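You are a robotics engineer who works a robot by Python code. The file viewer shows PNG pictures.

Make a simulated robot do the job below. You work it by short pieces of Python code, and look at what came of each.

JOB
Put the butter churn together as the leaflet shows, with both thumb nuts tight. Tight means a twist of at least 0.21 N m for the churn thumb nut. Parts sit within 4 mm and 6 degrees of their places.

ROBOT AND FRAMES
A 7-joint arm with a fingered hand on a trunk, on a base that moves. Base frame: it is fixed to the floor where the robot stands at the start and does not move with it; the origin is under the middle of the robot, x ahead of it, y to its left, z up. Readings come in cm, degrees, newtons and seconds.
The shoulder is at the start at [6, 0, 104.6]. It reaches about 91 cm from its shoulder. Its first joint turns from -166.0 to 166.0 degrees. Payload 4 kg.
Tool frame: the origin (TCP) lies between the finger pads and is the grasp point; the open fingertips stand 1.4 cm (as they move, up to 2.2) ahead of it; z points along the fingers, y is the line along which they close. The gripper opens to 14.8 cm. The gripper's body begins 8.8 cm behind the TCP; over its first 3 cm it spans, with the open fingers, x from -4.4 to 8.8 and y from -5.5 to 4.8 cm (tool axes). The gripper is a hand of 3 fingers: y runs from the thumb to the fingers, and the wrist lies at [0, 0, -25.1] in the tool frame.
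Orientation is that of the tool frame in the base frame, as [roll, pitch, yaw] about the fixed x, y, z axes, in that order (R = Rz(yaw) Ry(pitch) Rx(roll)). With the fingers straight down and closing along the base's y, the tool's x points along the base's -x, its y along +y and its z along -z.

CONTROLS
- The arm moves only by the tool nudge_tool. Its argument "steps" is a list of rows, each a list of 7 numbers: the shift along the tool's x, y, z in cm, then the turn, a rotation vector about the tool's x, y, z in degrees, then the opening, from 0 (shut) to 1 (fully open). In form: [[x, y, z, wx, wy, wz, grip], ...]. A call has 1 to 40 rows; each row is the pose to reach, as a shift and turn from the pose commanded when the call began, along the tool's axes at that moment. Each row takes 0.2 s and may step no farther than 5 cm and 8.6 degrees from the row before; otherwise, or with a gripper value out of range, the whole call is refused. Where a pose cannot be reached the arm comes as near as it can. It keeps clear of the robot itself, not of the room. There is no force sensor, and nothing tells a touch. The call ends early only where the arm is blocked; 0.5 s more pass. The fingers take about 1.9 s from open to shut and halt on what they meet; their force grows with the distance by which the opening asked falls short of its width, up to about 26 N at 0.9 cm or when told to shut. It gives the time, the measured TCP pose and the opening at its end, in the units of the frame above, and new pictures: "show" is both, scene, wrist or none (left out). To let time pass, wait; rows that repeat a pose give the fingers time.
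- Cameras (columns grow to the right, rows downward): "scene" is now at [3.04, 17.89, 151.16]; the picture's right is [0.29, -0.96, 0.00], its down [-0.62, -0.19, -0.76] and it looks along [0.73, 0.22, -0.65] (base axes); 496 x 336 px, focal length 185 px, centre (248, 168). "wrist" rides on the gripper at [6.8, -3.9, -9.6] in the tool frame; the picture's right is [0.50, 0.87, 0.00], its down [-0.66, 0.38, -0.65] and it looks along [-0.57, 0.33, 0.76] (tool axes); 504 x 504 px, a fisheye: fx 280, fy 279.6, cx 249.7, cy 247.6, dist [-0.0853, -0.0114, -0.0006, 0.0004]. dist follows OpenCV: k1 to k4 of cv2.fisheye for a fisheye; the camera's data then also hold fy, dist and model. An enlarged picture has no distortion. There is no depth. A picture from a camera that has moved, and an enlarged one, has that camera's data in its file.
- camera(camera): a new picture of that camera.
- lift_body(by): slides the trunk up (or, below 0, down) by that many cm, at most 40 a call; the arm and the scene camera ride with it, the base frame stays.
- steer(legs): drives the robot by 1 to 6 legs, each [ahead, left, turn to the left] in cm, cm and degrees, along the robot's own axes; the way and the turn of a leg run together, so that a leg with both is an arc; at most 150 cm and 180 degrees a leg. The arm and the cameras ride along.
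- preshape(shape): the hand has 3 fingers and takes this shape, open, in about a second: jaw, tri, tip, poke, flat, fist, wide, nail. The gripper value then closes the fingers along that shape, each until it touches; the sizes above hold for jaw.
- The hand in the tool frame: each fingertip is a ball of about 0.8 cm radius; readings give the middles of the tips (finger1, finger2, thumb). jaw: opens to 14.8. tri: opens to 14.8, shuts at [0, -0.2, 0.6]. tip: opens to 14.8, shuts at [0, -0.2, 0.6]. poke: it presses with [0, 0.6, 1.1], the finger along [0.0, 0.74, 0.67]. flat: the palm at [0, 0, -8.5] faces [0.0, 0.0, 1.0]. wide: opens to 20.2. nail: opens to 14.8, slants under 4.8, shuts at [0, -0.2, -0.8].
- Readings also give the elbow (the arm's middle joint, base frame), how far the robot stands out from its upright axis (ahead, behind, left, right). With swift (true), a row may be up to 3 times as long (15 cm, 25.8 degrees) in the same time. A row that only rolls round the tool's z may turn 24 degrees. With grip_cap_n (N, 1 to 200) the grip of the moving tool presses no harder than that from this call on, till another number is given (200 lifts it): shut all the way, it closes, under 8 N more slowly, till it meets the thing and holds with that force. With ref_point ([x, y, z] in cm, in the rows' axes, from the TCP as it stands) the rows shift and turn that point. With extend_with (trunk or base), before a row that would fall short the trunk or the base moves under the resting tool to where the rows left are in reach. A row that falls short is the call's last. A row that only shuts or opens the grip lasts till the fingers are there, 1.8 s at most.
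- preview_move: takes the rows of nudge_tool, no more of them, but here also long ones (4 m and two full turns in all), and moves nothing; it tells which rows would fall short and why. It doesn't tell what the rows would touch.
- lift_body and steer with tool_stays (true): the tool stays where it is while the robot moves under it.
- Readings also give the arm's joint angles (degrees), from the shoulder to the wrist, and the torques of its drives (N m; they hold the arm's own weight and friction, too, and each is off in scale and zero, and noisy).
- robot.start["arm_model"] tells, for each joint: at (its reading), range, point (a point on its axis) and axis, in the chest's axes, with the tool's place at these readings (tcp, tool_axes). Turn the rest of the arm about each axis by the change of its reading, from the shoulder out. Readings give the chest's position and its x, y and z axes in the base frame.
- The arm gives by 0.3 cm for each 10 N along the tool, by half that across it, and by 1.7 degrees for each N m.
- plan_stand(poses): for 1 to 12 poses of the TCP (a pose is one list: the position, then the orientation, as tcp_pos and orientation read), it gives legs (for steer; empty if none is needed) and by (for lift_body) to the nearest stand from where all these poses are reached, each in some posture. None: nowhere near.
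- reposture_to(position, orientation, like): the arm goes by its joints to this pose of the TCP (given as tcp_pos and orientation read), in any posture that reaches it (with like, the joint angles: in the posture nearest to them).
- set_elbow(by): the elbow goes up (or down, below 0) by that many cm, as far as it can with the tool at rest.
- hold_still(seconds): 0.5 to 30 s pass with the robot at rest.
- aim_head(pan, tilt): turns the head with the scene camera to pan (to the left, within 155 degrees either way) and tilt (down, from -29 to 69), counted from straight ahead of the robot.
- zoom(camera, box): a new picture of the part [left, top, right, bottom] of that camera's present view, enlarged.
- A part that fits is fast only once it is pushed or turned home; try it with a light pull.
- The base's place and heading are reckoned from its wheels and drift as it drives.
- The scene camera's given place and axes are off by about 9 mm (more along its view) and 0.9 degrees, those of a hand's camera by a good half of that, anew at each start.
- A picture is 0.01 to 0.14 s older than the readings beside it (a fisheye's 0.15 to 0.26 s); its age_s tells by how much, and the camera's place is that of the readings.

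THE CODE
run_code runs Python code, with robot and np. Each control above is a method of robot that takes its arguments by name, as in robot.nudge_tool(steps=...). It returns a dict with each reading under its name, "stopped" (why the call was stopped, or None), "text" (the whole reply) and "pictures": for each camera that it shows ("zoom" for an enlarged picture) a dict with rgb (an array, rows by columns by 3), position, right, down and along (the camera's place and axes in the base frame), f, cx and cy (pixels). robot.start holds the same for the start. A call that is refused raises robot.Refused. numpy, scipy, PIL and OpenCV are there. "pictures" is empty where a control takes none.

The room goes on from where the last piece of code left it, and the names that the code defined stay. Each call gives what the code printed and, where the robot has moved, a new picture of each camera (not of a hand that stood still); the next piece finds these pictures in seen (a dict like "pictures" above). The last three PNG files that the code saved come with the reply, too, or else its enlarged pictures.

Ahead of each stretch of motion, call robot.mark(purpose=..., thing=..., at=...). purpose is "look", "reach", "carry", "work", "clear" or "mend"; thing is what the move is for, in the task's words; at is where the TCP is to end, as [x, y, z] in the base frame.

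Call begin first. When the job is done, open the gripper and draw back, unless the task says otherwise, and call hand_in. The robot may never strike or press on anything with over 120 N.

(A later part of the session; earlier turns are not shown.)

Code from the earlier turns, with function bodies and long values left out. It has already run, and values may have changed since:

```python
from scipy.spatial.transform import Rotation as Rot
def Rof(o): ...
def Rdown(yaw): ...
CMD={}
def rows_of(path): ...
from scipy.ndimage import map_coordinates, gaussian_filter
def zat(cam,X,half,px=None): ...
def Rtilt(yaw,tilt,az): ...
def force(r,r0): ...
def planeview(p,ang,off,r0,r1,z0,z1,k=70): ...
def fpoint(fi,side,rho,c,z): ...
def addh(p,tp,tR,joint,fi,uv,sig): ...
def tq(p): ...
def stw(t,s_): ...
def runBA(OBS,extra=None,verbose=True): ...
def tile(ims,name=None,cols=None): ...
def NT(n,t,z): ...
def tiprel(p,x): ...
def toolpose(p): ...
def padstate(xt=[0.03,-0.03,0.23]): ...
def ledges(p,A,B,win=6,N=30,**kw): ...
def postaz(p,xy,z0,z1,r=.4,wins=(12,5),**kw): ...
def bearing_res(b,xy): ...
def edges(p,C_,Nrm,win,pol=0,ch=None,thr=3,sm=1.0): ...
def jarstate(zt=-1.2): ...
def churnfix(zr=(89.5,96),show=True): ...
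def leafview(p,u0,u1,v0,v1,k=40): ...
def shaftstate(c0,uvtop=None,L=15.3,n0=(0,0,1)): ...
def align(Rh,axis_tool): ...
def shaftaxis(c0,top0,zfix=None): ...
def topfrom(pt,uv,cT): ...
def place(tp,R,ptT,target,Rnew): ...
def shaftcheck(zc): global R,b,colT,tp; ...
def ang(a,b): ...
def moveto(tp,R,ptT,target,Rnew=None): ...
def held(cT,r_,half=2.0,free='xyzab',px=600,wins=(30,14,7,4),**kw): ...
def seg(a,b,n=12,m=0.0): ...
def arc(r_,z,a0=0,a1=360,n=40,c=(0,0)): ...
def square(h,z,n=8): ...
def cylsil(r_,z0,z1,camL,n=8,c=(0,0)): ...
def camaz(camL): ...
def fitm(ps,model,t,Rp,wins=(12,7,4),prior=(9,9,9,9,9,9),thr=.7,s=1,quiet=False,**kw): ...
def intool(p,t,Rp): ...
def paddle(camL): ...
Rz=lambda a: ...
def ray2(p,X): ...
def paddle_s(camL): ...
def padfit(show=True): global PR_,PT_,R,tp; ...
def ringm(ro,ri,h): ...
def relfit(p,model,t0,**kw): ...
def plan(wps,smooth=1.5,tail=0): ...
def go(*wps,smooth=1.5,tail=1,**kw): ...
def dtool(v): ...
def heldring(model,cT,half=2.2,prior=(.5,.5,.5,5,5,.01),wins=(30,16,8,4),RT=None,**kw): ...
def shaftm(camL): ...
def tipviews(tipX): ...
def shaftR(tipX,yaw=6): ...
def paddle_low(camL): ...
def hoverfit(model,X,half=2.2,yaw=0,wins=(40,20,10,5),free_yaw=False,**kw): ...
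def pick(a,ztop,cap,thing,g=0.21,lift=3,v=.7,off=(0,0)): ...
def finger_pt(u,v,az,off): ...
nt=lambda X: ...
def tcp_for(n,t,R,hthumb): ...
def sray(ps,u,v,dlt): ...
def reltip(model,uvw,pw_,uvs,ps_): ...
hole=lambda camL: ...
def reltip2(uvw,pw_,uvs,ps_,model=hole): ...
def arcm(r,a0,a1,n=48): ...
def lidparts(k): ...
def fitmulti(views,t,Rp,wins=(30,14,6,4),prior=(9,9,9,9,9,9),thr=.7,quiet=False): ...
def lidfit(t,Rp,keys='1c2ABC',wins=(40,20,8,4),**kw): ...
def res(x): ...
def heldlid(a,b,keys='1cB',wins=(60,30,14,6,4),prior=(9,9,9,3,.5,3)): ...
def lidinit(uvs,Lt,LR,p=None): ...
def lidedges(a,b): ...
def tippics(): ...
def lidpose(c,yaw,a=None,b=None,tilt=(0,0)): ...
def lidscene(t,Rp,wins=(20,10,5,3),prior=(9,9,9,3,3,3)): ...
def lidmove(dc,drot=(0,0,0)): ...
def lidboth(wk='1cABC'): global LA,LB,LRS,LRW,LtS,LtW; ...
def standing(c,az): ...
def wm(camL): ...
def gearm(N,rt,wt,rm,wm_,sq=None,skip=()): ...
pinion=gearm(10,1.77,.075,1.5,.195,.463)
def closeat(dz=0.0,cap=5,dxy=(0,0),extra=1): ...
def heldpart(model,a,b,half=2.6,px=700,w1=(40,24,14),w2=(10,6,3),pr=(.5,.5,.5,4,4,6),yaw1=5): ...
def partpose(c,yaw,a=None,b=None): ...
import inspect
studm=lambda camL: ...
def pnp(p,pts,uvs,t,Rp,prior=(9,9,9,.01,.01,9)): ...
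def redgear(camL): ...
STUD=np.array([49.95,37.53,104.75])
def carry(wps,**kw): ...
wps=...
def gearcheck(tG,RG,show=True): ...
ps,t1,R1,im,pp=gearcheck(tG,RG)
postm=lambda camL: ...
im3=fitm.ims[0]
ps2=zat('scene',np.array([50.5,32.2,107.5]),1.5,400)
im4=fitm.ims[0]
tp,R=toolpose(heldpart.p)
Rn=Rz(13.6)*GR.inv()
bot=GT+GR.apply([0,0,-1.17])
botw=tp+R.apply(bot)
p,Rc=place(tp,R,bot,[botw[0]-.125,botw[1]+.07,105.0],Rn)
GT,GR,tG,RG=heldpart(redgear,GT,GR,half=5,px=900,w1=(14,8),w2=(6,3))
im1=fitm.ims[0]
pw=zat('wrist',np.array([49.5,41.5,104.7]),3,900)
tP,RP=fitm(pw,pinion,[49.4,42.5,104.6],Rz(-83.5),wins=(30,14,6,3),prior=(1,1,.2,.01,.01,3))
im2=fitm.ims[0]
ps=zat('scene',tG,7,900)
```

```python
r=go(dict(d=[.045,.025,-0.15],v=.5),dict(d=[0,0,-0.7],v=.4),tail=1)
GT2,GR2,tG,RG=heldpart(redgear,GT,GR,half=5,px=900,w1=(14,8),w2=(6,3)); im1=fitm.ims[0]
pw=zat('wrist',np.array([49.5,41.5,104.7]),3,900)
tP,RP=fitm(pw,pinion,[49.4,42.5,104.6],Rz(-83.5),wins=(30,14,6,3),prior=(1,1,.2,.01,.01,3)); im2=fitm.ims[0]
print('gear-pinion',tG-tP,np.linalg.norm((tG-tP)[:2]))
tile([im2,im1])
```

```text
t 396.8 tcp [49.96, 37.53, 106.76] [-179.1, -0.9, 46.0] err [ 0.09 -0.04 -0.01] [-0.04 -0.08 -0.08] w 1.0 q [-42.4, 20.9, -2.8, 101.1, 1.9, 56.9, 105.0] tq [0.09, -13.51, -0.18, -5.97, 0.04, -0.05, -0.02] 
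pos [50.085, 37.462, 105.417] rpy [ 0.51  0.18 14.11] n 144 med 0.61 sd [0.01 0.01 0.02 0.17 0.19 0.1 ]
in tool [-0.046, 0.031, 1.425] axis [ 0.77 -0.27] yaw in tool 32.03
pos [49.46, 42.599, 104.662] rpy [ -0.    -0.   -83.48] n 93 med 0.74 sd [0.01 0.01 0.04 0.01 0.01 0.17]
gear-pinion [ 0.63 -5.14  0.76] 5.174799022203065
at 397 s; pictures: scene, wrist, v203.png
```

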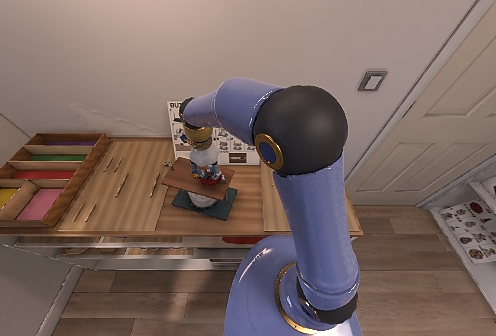

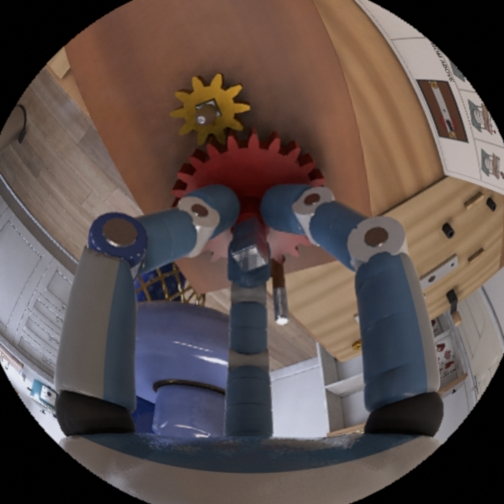

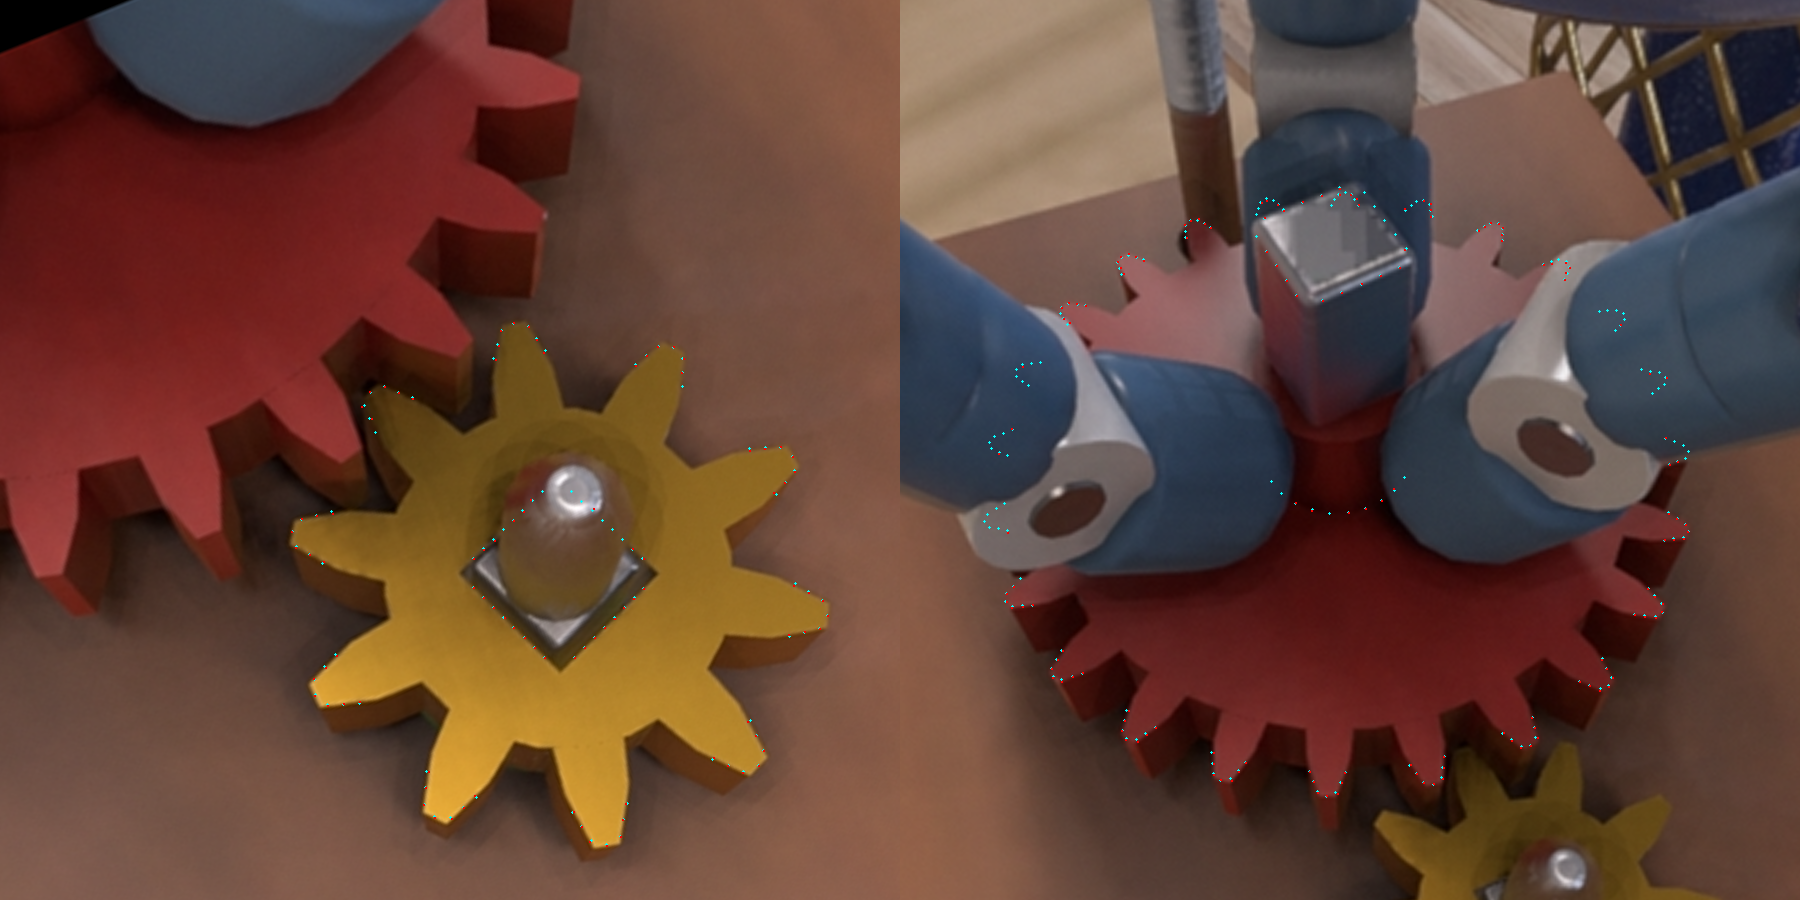

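```python
r=go(dict(d=[-0.02,0,-0.74],v=.6),tail=1)
GT2,GR2,tG,RG=heldpart(redgear,GT2,GR2,half=5,px=900,w1=(14,8),w2=(6,3)); im1=fitm.ims[0]
pw=zat('wrist',np.array([49.5,41.5,104.7]),3,900)
tP,RP=fitm(pw,pinion,[49.4,42.5,104.6],Rz(-83.5),wins=(30,14,6,3),prior=(1,1,.2,.01,.01,3)); im2=fitm.ims[0]
print('gear-pinion',tG-tP,np.linalg.norm((tG-tP)[:2]))
tile([im2,zat('scene',np.array([49.9,38,105]),7,900)])
```

```text
t 397.7 tcp [49.99, 37.38, 106.02] [-179.1, -0.9, 46.0] err [ 0.14 -0.19 -0.01] [-0.04 -0.08 -0.08] w 1.0 q [-42.4, 21.4, -2.7, 101.7, 1.9, 55.7, 105.0] tq [-0.05, -11.88, 0.02, -5.03, 0.09, 0.09, 0.0] 
pos [49.965, 37.362, 104.753] rpy [ 0.29 -0.12 14.02] n 148 med 0.54 sd [0.01 0.01 0.02 0.18 0.2  0.1 ]
in tool [-0.048, 0.039, 1.4] axis [ 0.86 -0.64] yaw in tool 32.02
pos [49.379, 42.477, 104.645] rpy [  0.    0.  -83.6] n 91 med 0.71 sd [0.01 0.01 0.04 0.01 0.01 0.17]
gear-pinion [ 0.59 -5.11  0.11] 5.147839603430984
at 398 s; pictures: scene, wrist, v204.png
```

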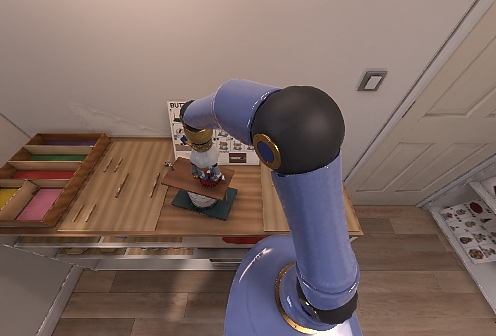

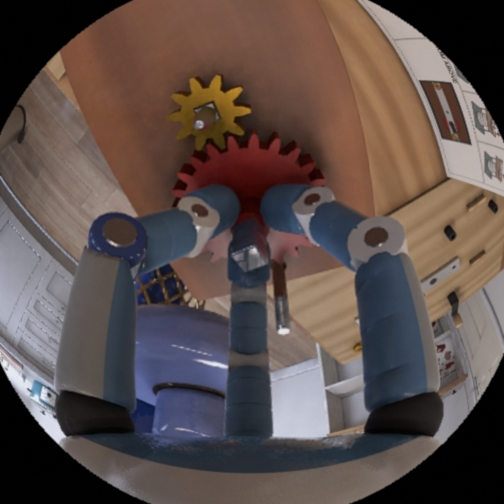

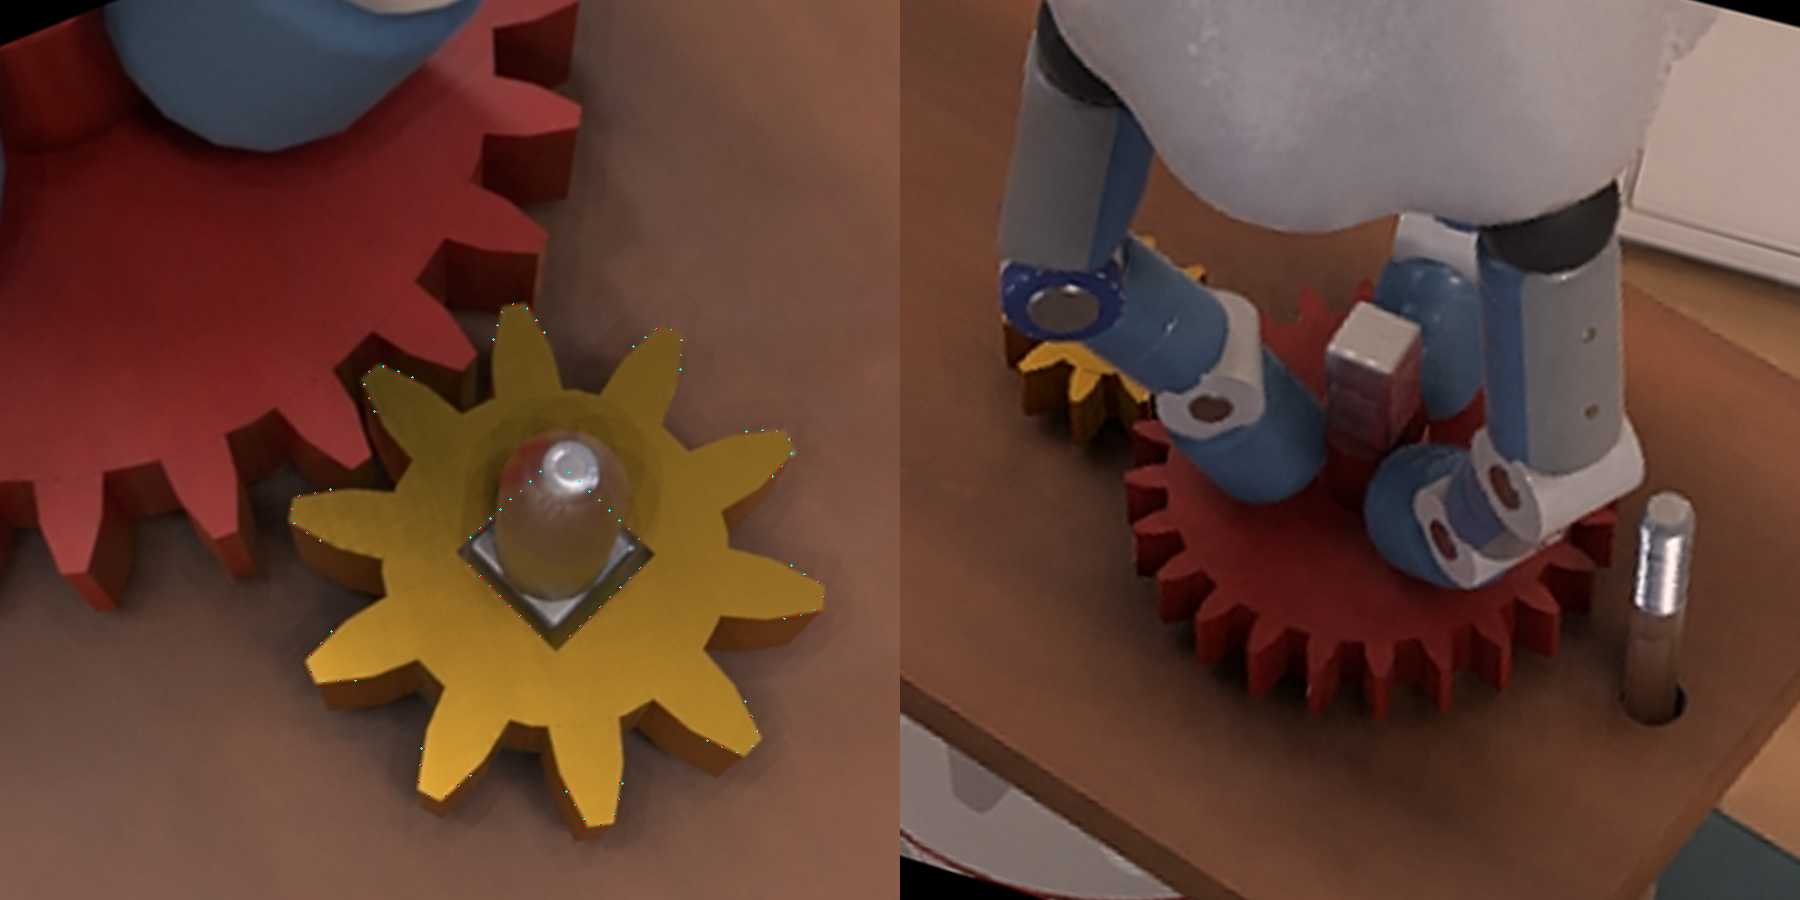

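```python
robot.mark(purpose='clear',thing='red gear',at=[50.2,37.2,112])
r=go(dict(d=[0,0,0.08],g=.17,T=4),dict(d=[0,0,3.5],v=1.8),dict(p=[51,36.5,112],R=Rdown(50),v=3))
SP1=np.array([77.76,17.56,89.55]); SP2=np.array([89.39,21.27,89.55])
robot.mark(purpose='reach',thing='black spacer',at=[77.76,17.56,89.35])
r=carry([dict(p=NT(64,6,112),R=Rdown(62)),dict(p=NT(73,-9,104),R=Rdown(80),g=.2),dict(p=SP1+[0,0,6],R=Rdown(90)),dict(p=SP1+[0,0,2.5],v=1.8)])
spm=ringm(.875,.45,2.6)
a,t_,_=hoverfit(spm,SP1+[-.1,-.1,-0.0],half=2.6)
ps=zat('scene',np.array([49.7,39.5,105]),8,900)
tile([hoverfit.p,fitm.ims[0],ps])
```

```text
t 400.6 tcp [51.08, 36.53, 112.09] [-180.0, -0.4, 49.8] err [0.08 0.03 0.09] [ 0.31 -0.26 -0.2 ] w 2.52 q [-41.1, 17.5, -2.8, 96.0, 0.8, 66.0, 100.5] tq [-0.41, -11.68, -0.19, -6.1, -0.03, 0.02, 0.04] 
t 403.8 tcp [77.95, 17.47, 92.17] [179.7, -0.2, 89.9] err [ 0.19 -0.09  0.12] [ 0.2 -0.3 -0.1] w 2.84 q [-2.9, 45.6, -3.8, 87.7, 3.9, 46.6, 19.9] tq [-0.07, -16.53, -0.36, -5.17, 0.03, -0.05, 0.04] 
pos [77.966, 17.21, 89.245] rpy [ 0. -0. -0.] n 41 med 1.71 sd [0.03 0.05 0.11 0.01 0.01 0.01]
in tool [-0.227, -0.022, 2.941]
at 404 s; pictures: scene, wrist, v205.png
```

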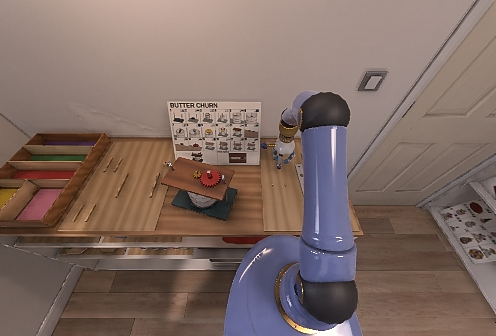

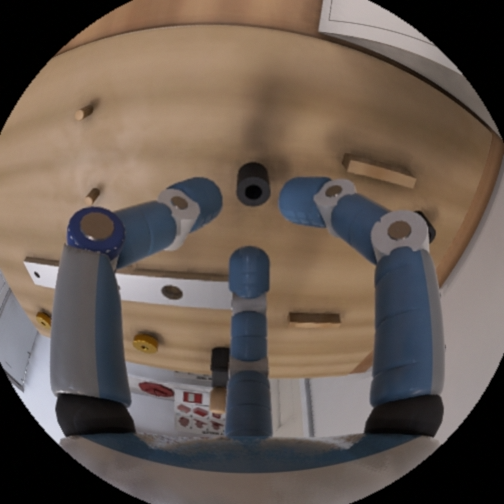

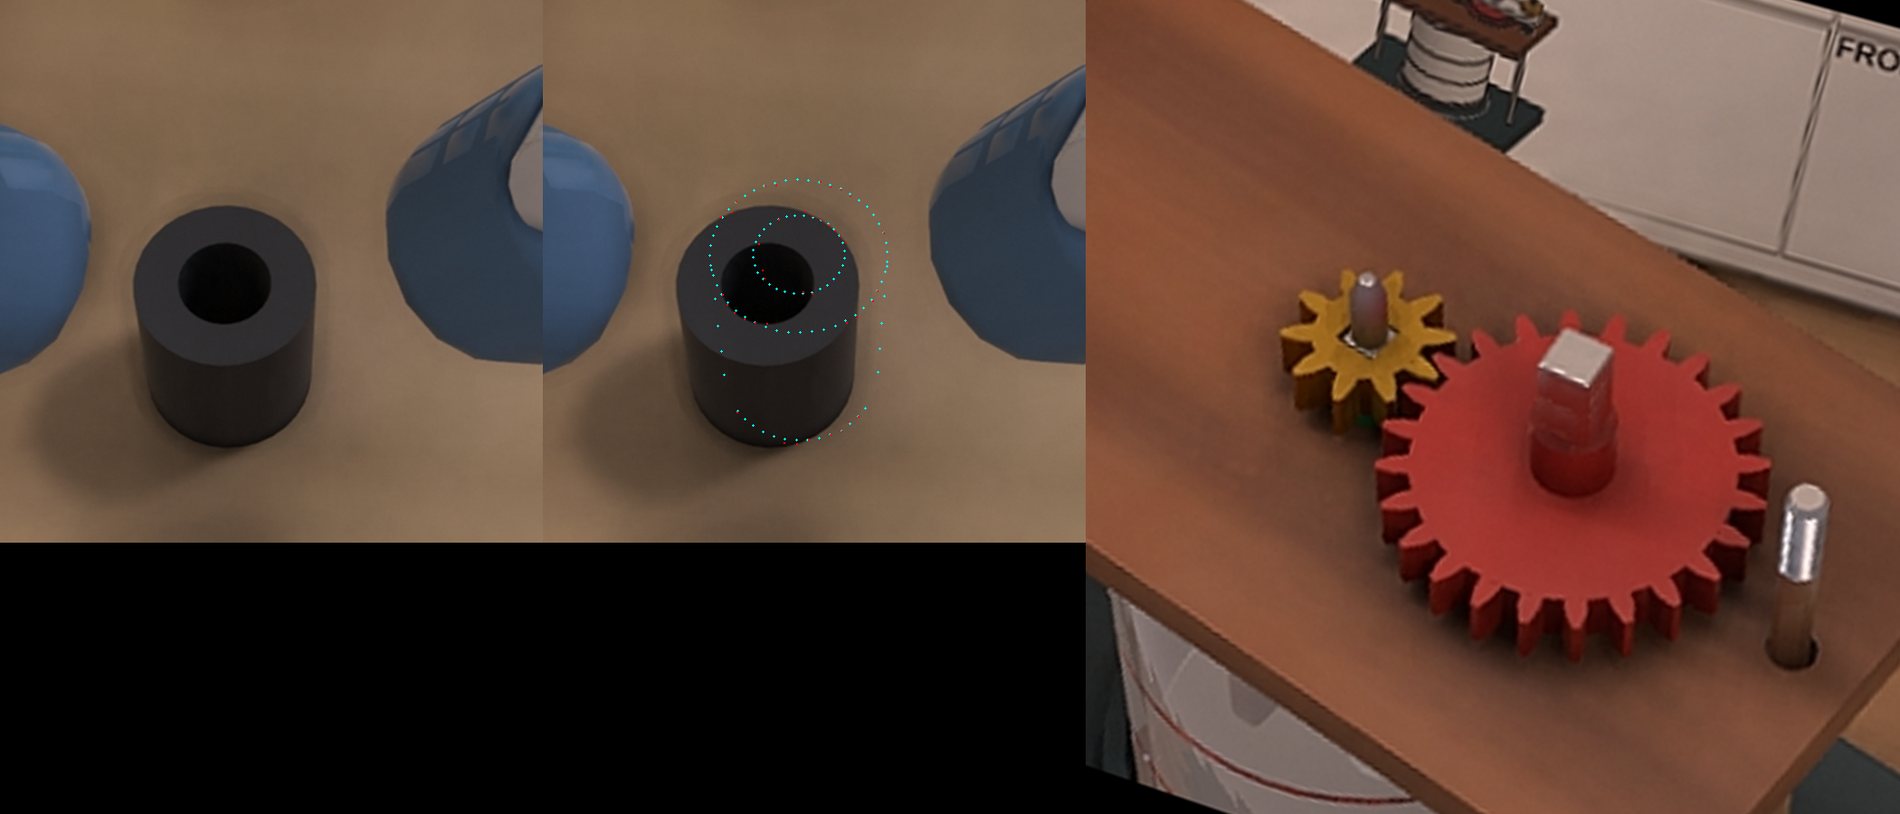

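```python
def darkc(p,thr=None):
    g=gaussian_filter(p['rgb'].astype(float).mean(2),8); v,u=np.unravel_index(g.argmin(),g.shape); return u,v
p=hoverfit.p; k=600/543
t_,_=pnp(p,[[0,0,0]],[[224*k,284*k]],SP1,Rz(0),prior=(9,9,.001,.01,.01,.01))
t_,R_=fitm(p,spm,t_,Rz(0),wins=(10,6,3),prior=(1,1,1,.01,.01,.01)); a,b=intool(p,t_,R_); print(a)
tile([fitm.ims[0]])
```

```text
pnp res 0.00013310721891457433
pos [78.0, 17.77, 89.511] rpy [0. 0. 0.] n 92 med 0.26 sd [0.02 0.02 0.05 0.01 0.01 0.01]
[0.33 0.01 2.68]
at 404 s; pictures: v206.png
```

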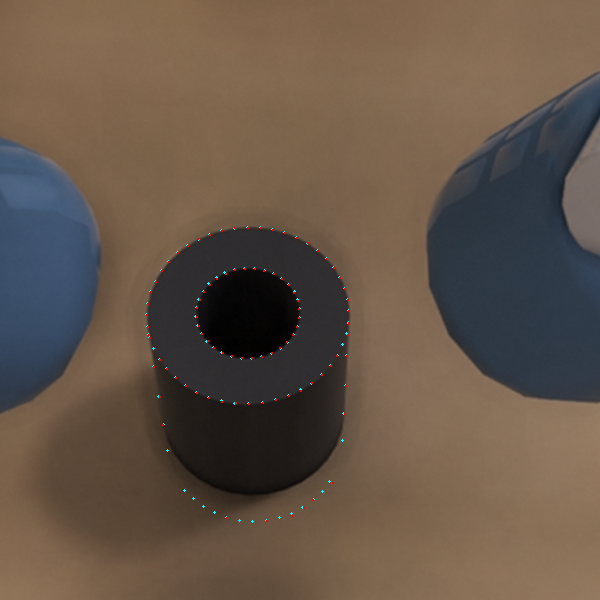

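```python
for ro,ri,h in [(.9,.46,2.0),(.9,.46,2.1),(.91,.47,2.05)]:
    t1,_=pnp(p,[[0,0,0]],[[248,314]],[78,17.6,87+h],Rz(0),prior=(9,9,.001,.01,.01,.01))
    t1,R1=fitm(p,ringm(ro,ri,h),t1,Rz(0),wins=(10,6,3),prior=(1,1,1,.01,.01,.01)); print(ro,h,intool(p,t1,R1)[0],'foot',t1[2]-h)
    if h==2.0: im=fitm.ims[0]
ps=zat('scene',np.array([78,17.6,88]),3,600); ps2=zat('scene',np.array([89.4,21.3,88]),3,600)
tile([im,ps,ps2])
```

```text
pnp res 6.390618716523022e-05
pos [78.106, 17.603, 89.161] rpy [ 0. -0. -0.] n 102 med 0.22 sd [0.01 0.02 0.04 0.01 0.01 0.01]
0.9 2.0 [0.17 0.12 3.03] foot 87.16084285370765
pnp res 4.186046476206684e-05
pos [78.108, 17.6, 89.155] rpy [-0. -0.  0.] n 91 med 0.22 sd [0.02 0.03 0.05 0.01 0.01 0.01]
0.9 2.1 [0.16 0.12 3.03] foot 87.05476119423031
pnp res 4.940481346693559e-05
pos [78.159, 17.519, 88.987] rpy [-0. -0.  0.] n 101 med 0.51 sd [0.02 0.02 0.05 0.01 0.01 0.01]
0.91 2.05 [0.08 0.17 3.2 ] foot 86.93661966410599
at 404 s; pictures: v207.png
```

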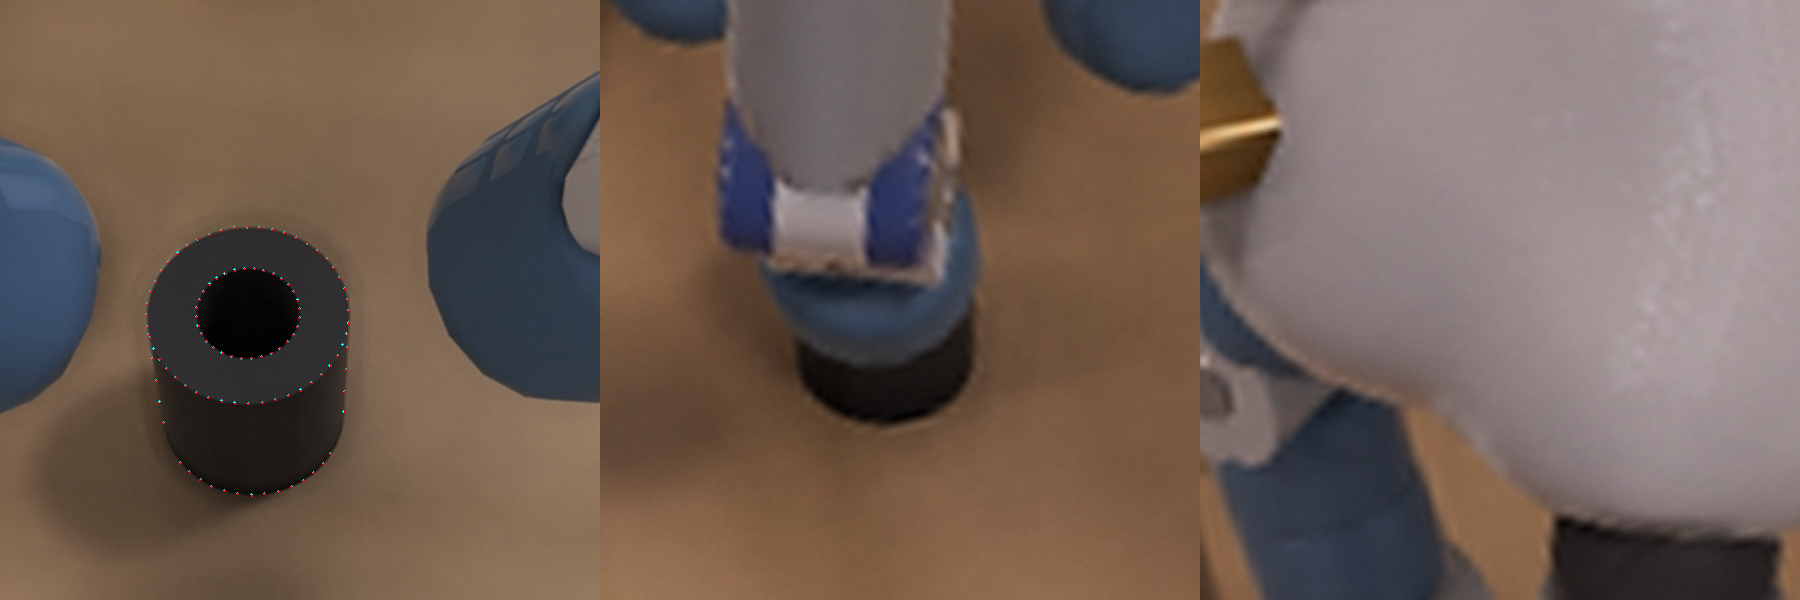

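```python
spm=ringm(.9,.46,2.0)
dxy=CMD['R'].apply([0.15,0.13,0])
r=go(dict(d=dxy+[0,0,-1.2],v=1.4),dict(d=[0,0,-1.9],g=.18,v=1.2),tail=1)
HT,HR=heldring(spm,np.array([0,0,-0.03]),half=2.2,prior=(.5,.5,.5,.01,.01,.01))
tile([heldring.p,heldring.ims[0]])
```

```text
t 404.9 tcp [77.71, 17.62, 88.94] [179.8, -0.2, 89.9] err [-0.18 -0.09 -0.01] [ 0.2 -0.2 -0.1] w 2.61 q [-2.9, 49.0, -3.6, 87.7, 4.1, 43.2, 19.9] tq [0.09, -16.84, -0.19, -5.05, 0.06, -0.07, -0.01] 
pos [78.09, 17.672, 88.762] rpy [-0.22 -0.16 89.8 ] n 103 med 0.26 sd [0.01 0.02 0.03 0.01 0.01 0.01]
in tool [0.058, 0.199, 0.154] axis [ 0. -0.]
at 405 s; pictures: scene, wrist, v208.png
```

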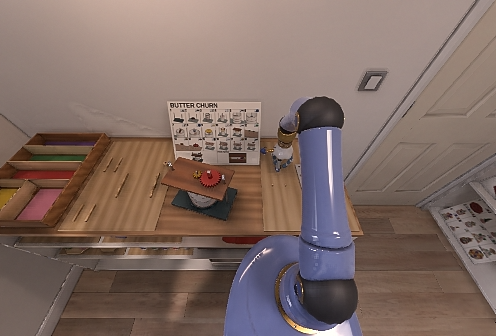

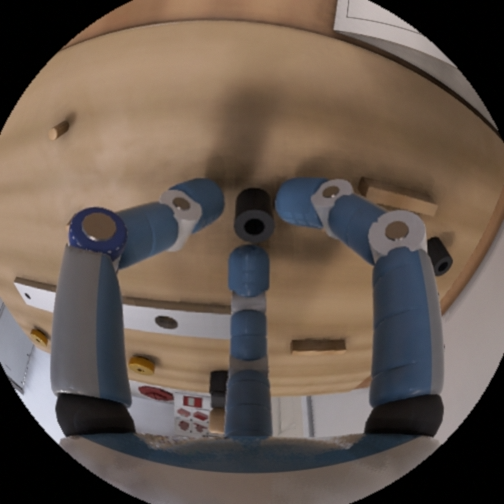

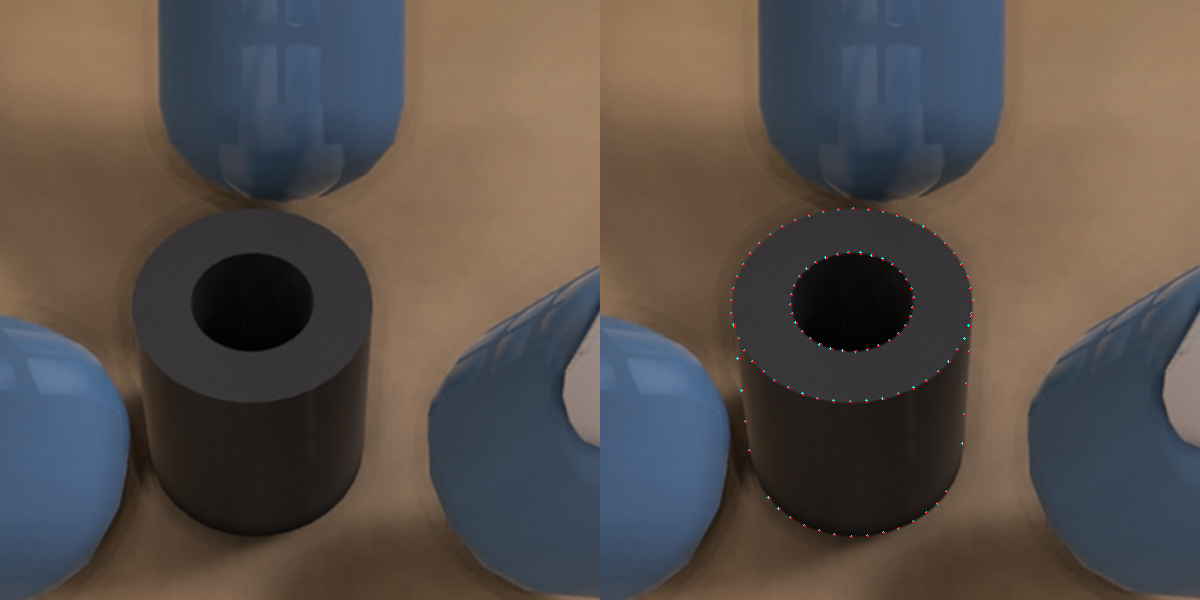

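```python
r=closeat(dz=0.25,cap=4,dxy=(0.07,0.16))
robot.mark(purpose='carry',thing='black spacer',at=[50.5,32.26,105.9])
r=go(dict(d=[0,0,2.5],v=1.4),tail=1,grip_cap_n=3)
HT,HR=heldring(spm,np.array([0,0,-0.1]),half=2.2)
tile([heldring.p,heldring.ims[0]])
```

```text
t 406.2 tcp [78.02, 17.86, 88.87] [179.7, -0.2, 89.9] err [-0.03  0.08  0.17] [ 0.2 -0.3 -0.1] w 1.46 q [-3.0, 49.5, -3.6, 87.0, 4.1, 43.4, 20.0] tq [-0.04, -17.18, -0.43, -4.79, 0.03, 0.03, 0.01] 
tips [[1.43, 0.76, 0.67], [-1.22, 0.7, 0.56], [-0.07, -1.38, 0.46]]
t 407.3 tcp [78.04, 17.77, 91.17] [179.7, -0.2, 89.9] err [-0.01 -0.01 -0.03] [ 0.2 -0.3 -0.1] w 1.42 q [-3.1, 46.9, -3.8, 86.9, 4.0, 46.0, 20.1] tq [0.23, -16.8, -0.38, -5.18, 0.02, 0.08, -0.01] 
pos [78.123, 17.907, 91.532] rpy [-0.82  0.06 89.93] n 95 med 0.29 sd [0.01 0.02 0.03 0.35 0.41 0.01]
in tool [0.11, 0.045, -0.315] axis [ 0.32 -0.57]
at 407 s; pictures: scene, wrist, v209.png
```

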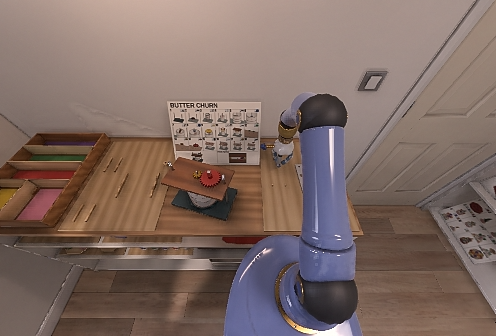

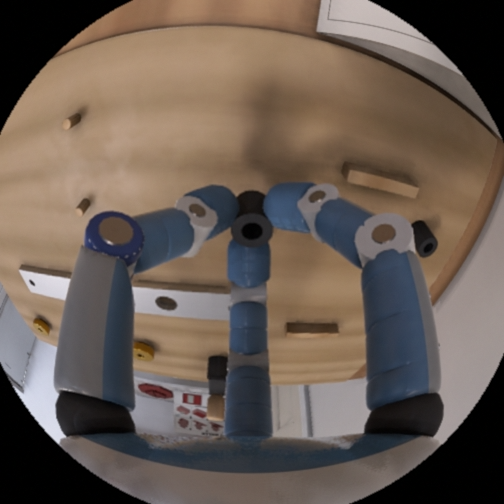

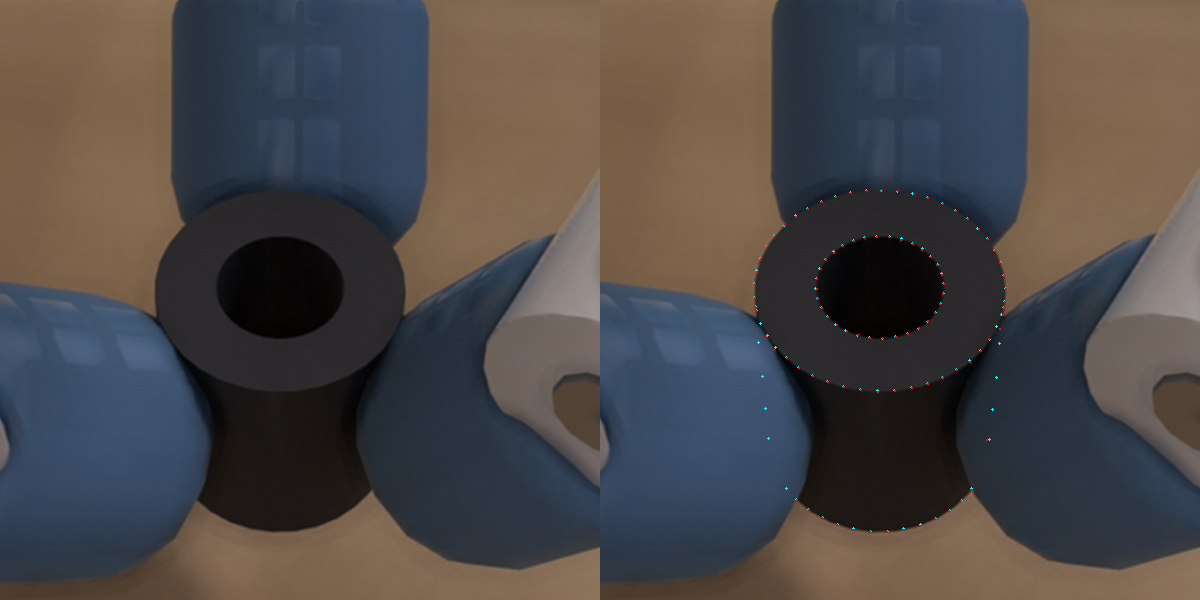

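```python
PR=np.array([50.5,32.22,108.1]); PL=np.array([48.26,53.1,108.1])
def hov(P,psi,h): 
    R=Rdown(psi); return P+[0,0,h]-R.apply(HT+HR.apply([0,0,-2.0]))
r=carry([dict(p=[77.5,17.6,95],v=3),dict(p=NT(72,-8,105),R=Rdown(82)),dict(p=NT(64,4,112.5),R=Rdown(72)),dict(p=hov(PR,66,2.8),R=Rdown(66),v=3),dict(p=hov(PR,66,2.1),v=1)])
def postfit(P,half=1.3):
    pp=zat('wrist',P+[0,0,-.4],half,500); t,_=fitm(pp,postm,P,Rz(0),wins=(70,40,16,6,3),prior=(1,1,.01,.01,.01,.01)); postfit.im=fitm.ims[0]; postfit.p=pp; return t
HT,HR=heldring(spm,HT,half=2.2,RT=HR); tR=postfit(PR)
tp,R=toolpose(heldring.p); bot=HT+HR.apply([0,0,-2.0]); print('bottom-post',tp+R.apply(bot)-tR)
tile([heldring.ims[0],postfit.im,zat('scene',PR+[0,0,1],4,600)])
```

```text
t 410.4 tcp [50.52, 32.06, 112.02] [179.9, 0.0, 66.2] err [ 0.12 -0.1   0.14] [-0.04 -0.09  0.2 ] w 1.42 q [-36.1, 11.1, 0.5, 105.3, -0.4, 63.4, 82.9] tq [0.54, -10.54, 0.12, -5.64, 0.11, -0.08, -0.03] 
pos [50.611, 32.093, 112.2] rpy [-0.95  0.37 66.19] n 97 med 0.32 sd [0.01 0.02 0.03 0.31 0.45 0.01]
in tool [0.128, 0.064, -0.313] axis [ 0.5  -0.63]
pos [50.522, 32.246, 108.1] rpy [0. 0. 0.] n 35 med 0.62 sd [0.   0.01 0.01 0.01 0.01 0.01]
bottom-post [ 0.11 -0.18  2.1 ]
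at 410 s; pictures: scene, wrist, v210.png
```

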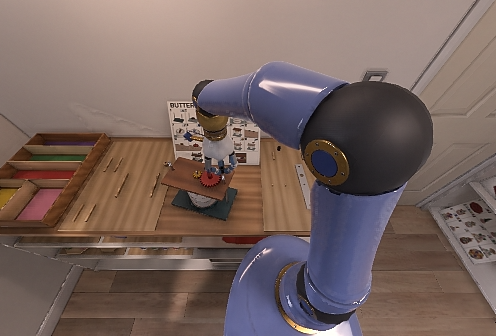

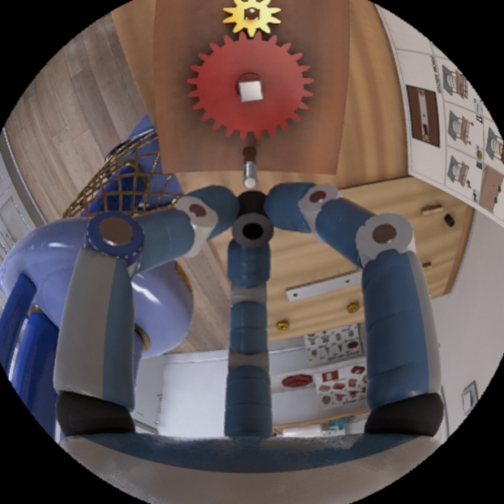

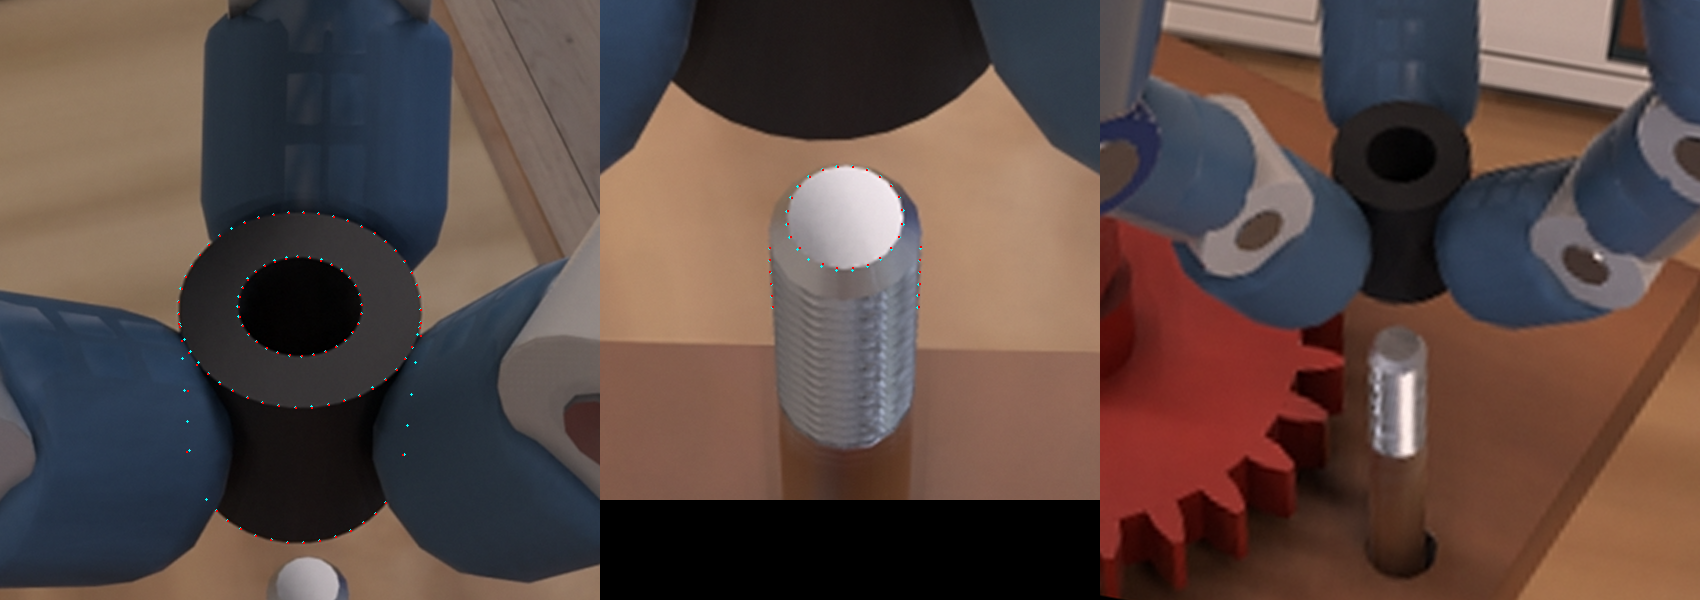

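```python
def scenecheck(model,t,Rw,P,h,half=3):
    ps=zat('scene',t+[0,0,-1],half,600); t1,R1=fitm(ps,model,t+[0,.1,0],Rw,wins=(16,8,4),prior=(1,1,.001,.01,.01,.01),thr=.25,quiet=True); scenecheck.im=fitm.ims[0]
    d=t1+R1.apply([0,0,-h])-P; print('scene: bottom-post',d.round(3).tolist()); return d
PRs=np.array([50.493,32.256,108.1])
ds=scenecheck(spm,tp+R.apply(HT),R*HR,PRs,2.0); im=scenecheck.im
dw=tp+R.apply(bot)-tR
tile([im])
```

```text
scene: bottom-post [0.045, -0.076, 2.101]
at 410 s; pictures: v211.png
```

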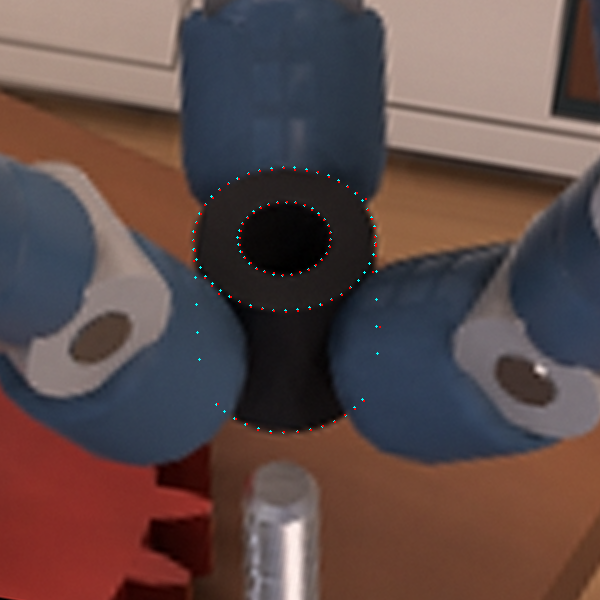

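```python
def lower_ring(model,h,off,P,gap,v=1.2,half=2.2):
    tp,R=toolpose(heldring.p); bot=HT+HR.apply([0,0,-h]); bw=tp+R.apply(bot)
    Rn=align((R*HR).apply([0,0,1.]),np.array([0,0,1.]))*R
    p,Rc=place(tp,R,bot,[bw[0]-off[0],bw[1]-off[1],P[2]+gap],Rn)
    return go(dict(p=p,R=Rc,v=v),tail=1)
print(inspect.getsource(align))
r=lower_ring(spm,2.0,(.09,-.08),PR,.3)
HT,HR=heldring(spm,HT,half=2.2,RT=HR); tp,R=toolpose(heldring.p)
ds=scenecheck(spm,tp+R.apply(HT),R*HR,PRs,2.0)
def postlow(P,z0=-1.8,z1=-2.3):
    pp=zat('wrist',P+[0,0,-2],2.0,600); m=lambda camL:cylsil(.39,z0,z1,camL,8)+cylsil(.39,-3,-4.5,camL,8); t,_=fitm(pp,m,P,Rz(0),wins=(30,14,6,3),prior=(1,1,.01,.01,.01,.01)); postlow.im=fitm.ims[0]; return t
tR=postlow(PR); print('bottom-post',tp+R.apply(HT+HR.apply([0,0,-2.0]))-tR)
tile([heldring.ims[0],postlow.im,scenecheck.im])
```

```text
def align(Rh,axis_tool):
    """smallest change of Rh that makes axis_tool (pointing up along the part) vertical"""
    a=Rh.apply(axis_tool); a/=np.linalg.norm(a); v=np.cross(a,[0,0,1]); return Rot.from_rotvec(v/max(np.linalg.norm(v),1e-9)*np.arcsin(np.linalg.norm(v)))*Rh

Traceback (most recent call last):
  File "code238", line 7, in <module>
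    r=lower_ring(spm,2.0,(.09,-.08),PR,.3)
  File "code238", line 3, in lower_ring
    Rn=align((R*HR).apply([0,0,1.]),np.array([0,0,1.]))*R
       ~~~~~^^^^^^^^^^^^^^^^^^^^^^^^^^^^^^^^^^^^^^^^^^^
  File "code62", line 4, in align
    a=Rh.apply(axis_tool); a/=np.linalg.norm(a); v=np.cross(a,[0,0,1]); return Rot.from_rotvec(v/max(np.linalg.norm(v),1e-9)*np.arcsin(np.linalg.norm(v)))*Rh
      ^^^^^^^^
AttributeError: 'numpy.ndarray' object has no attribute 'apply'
at 410 s; pictures: none, as the robot has not moved
```

```python
def lower_ring(h,off,P,gap,v=1.2):
    tp,R=toolpose(heldring.p); bot=HT+HR.apply([0,0,-h]); bw=tp+R.apply(bot)
    Rn=align(R,HR.apply([0,0,1.]))
    p,Rc=place(tp,R,bot,[bw[0]-off[0],bw[1]-off[1],P[2]+gap],Rn)
    return go(dict(p=p,R=Rc,v=v),tail=1)
r=lower_ring(2.0,(.09,-.08),PR,.3)
HT,HR=heldring(spm,HT,half=2.2,RT=HR); tp,R=toolpose(heldring.p)
ds=scenecheck(spm,tp+R.apply(HT),R*HR,PRs,2.0)
def postlow(P,z0=-1.8,z1=-2.3):
    pp=zat('wrist',P+[0,0,-2],2.0,600); m=lambda camL:cylsil(.39,z0,z1,camL,8)+cylsil(.39,-3,-4.5,camL,8); t,_=fitm(pp,m,P,Rz(0),wins=(30,14,6,3),prior=(1,1,.01,.01,.01,.01)); postlow.im=fitm.ims[0]; return t
tR=postlow(PR); print('bottom-post',tp+R.apply(HT+HR.apply([0,0,-2.0]))-tR)
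tile([heldring.ims[0],postlow.im,scenecheck.im])
```

```text
t 411.6 tcp [50.33, 32.13, 110.19] [-179.0, -0.4, 66.2] err [-0.   -0.09  0.11] [0.05 0.03 0.2 ] w 1.35 q [-35.5, 12.3, 0.6, 107.2, 1.0, 60.2, 81.6] tq [-0.06, -10.99, 0.06, -5.58, 0.01, -0.04, 0.0] 
pos [50.362, 32.106, 110.328] rpy [ 1.47 -1.57 66.12] n 95 med 0.28 sd [0.   0.02 0.03 0.32 0.47 0.01]
in tool [0.118, 0.095, -0.299] axis [-1.13  0.59]
scene: bottom-post [0.007, 0.119, 0.229]
pos [50.505, 31.774, 108.1] rpy [-0. -0. -0.] n 20 med 0.88 sd [0.02 0.14 0.01 0.01 0.01 0.01]
bottom-post [-0.17  0.4   0.23]
at 412 s; pictures: scene, wrist, v212.png
```

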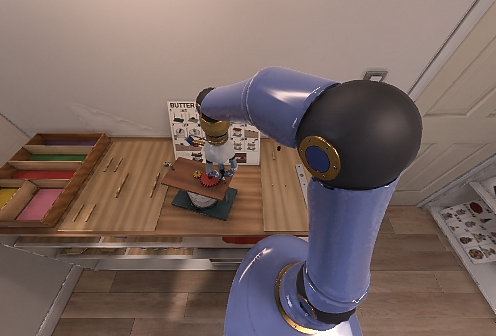

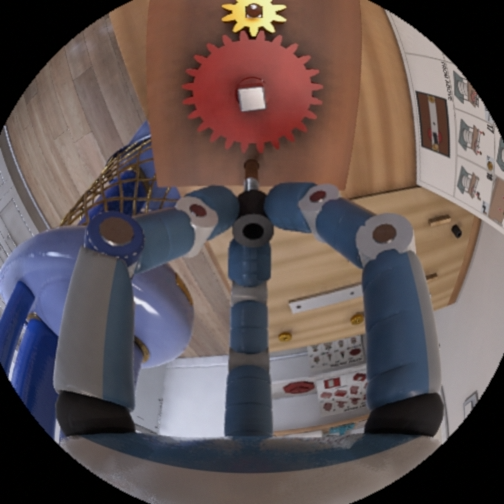

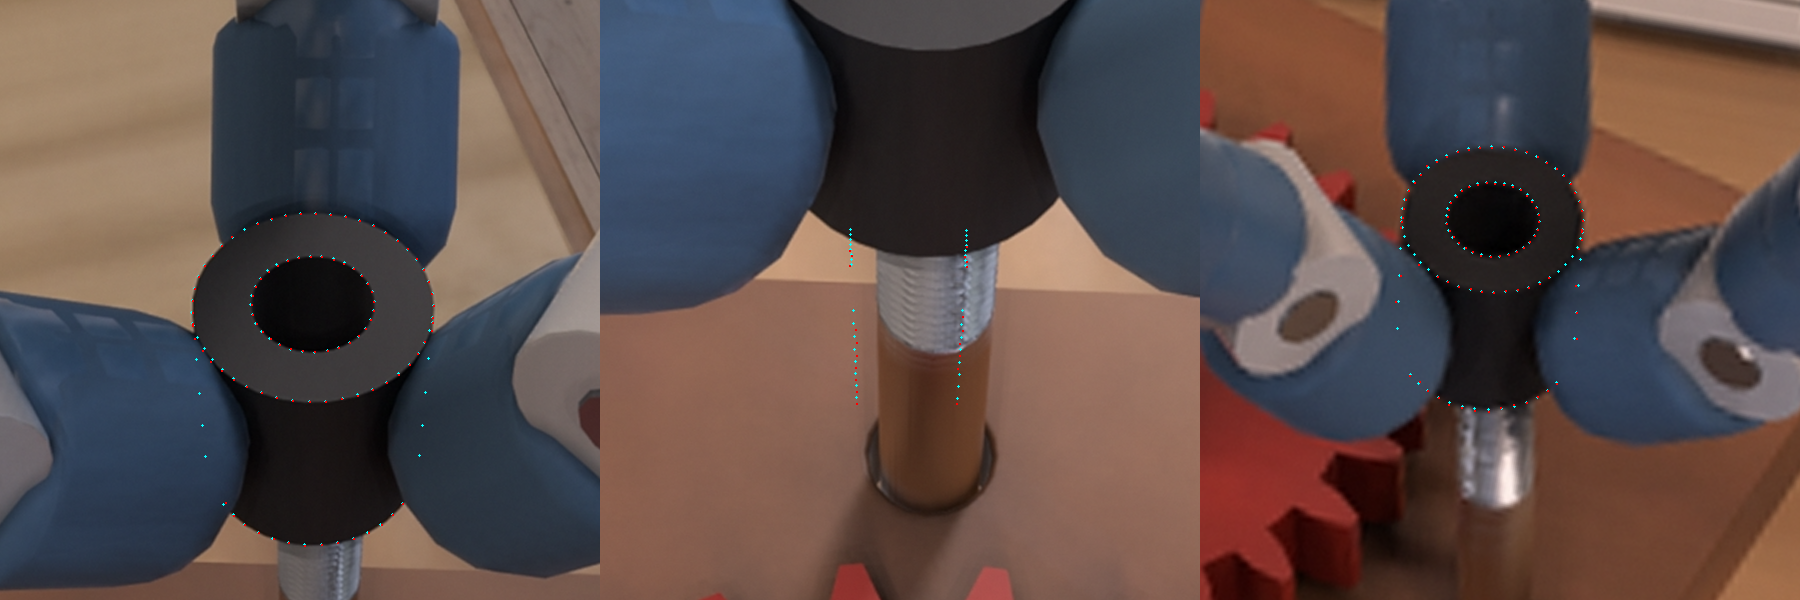

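```python
tp,R=toolpose(heldring.p); bot=HT+HR.apply([0,0,-2.0]); bw=tp+R.apply(bot)
Rn=Rot.from_rotvec(np.radians([-1.0,1.1,0]))*R
p,Rc=place(tp,R,bot,[bw[0]+0.01,bw[1]-.08,108.2],Rn)
r=go(dict(p=p,R=Rc,v=.3),dict(d=[0,0,-0.6],v=.3),dict(d=[0,0,-0.9],v=.6),tail=1)
HT2,HR2=heldring(spm,HT,half=2.2,RT=HR)
tile([heldring.ims[0],zat('scene',PR+[0,0,-1],4,600)])
```

```text
t 413.1 tcp [50.47, 32.2, 108.4] [-178.6, 0.9, 66.2] err [ 0.1   0.04 -0.06] [ 0.03 -0.17  0.2 ] w 1.35 q [-35.2, 14.4, 0.6, 107.5, 1.3, 59.1, 81.2] tq [-0.14, -10.8, 0.06, -5.55, 0.05, -0.05, 0.01] 
pos [50.59, 32.145, 108.712] rpy [ 2.02 -0.35 66.21] n 96 med 0.27 sd [0.   0.02 0.03 0.31 0.46 0.01]
in tool [0.115, 0.095, -0.294] axis [-1.13  0.65]
at 413 s; pictures: scene, wrist, v213.png
```

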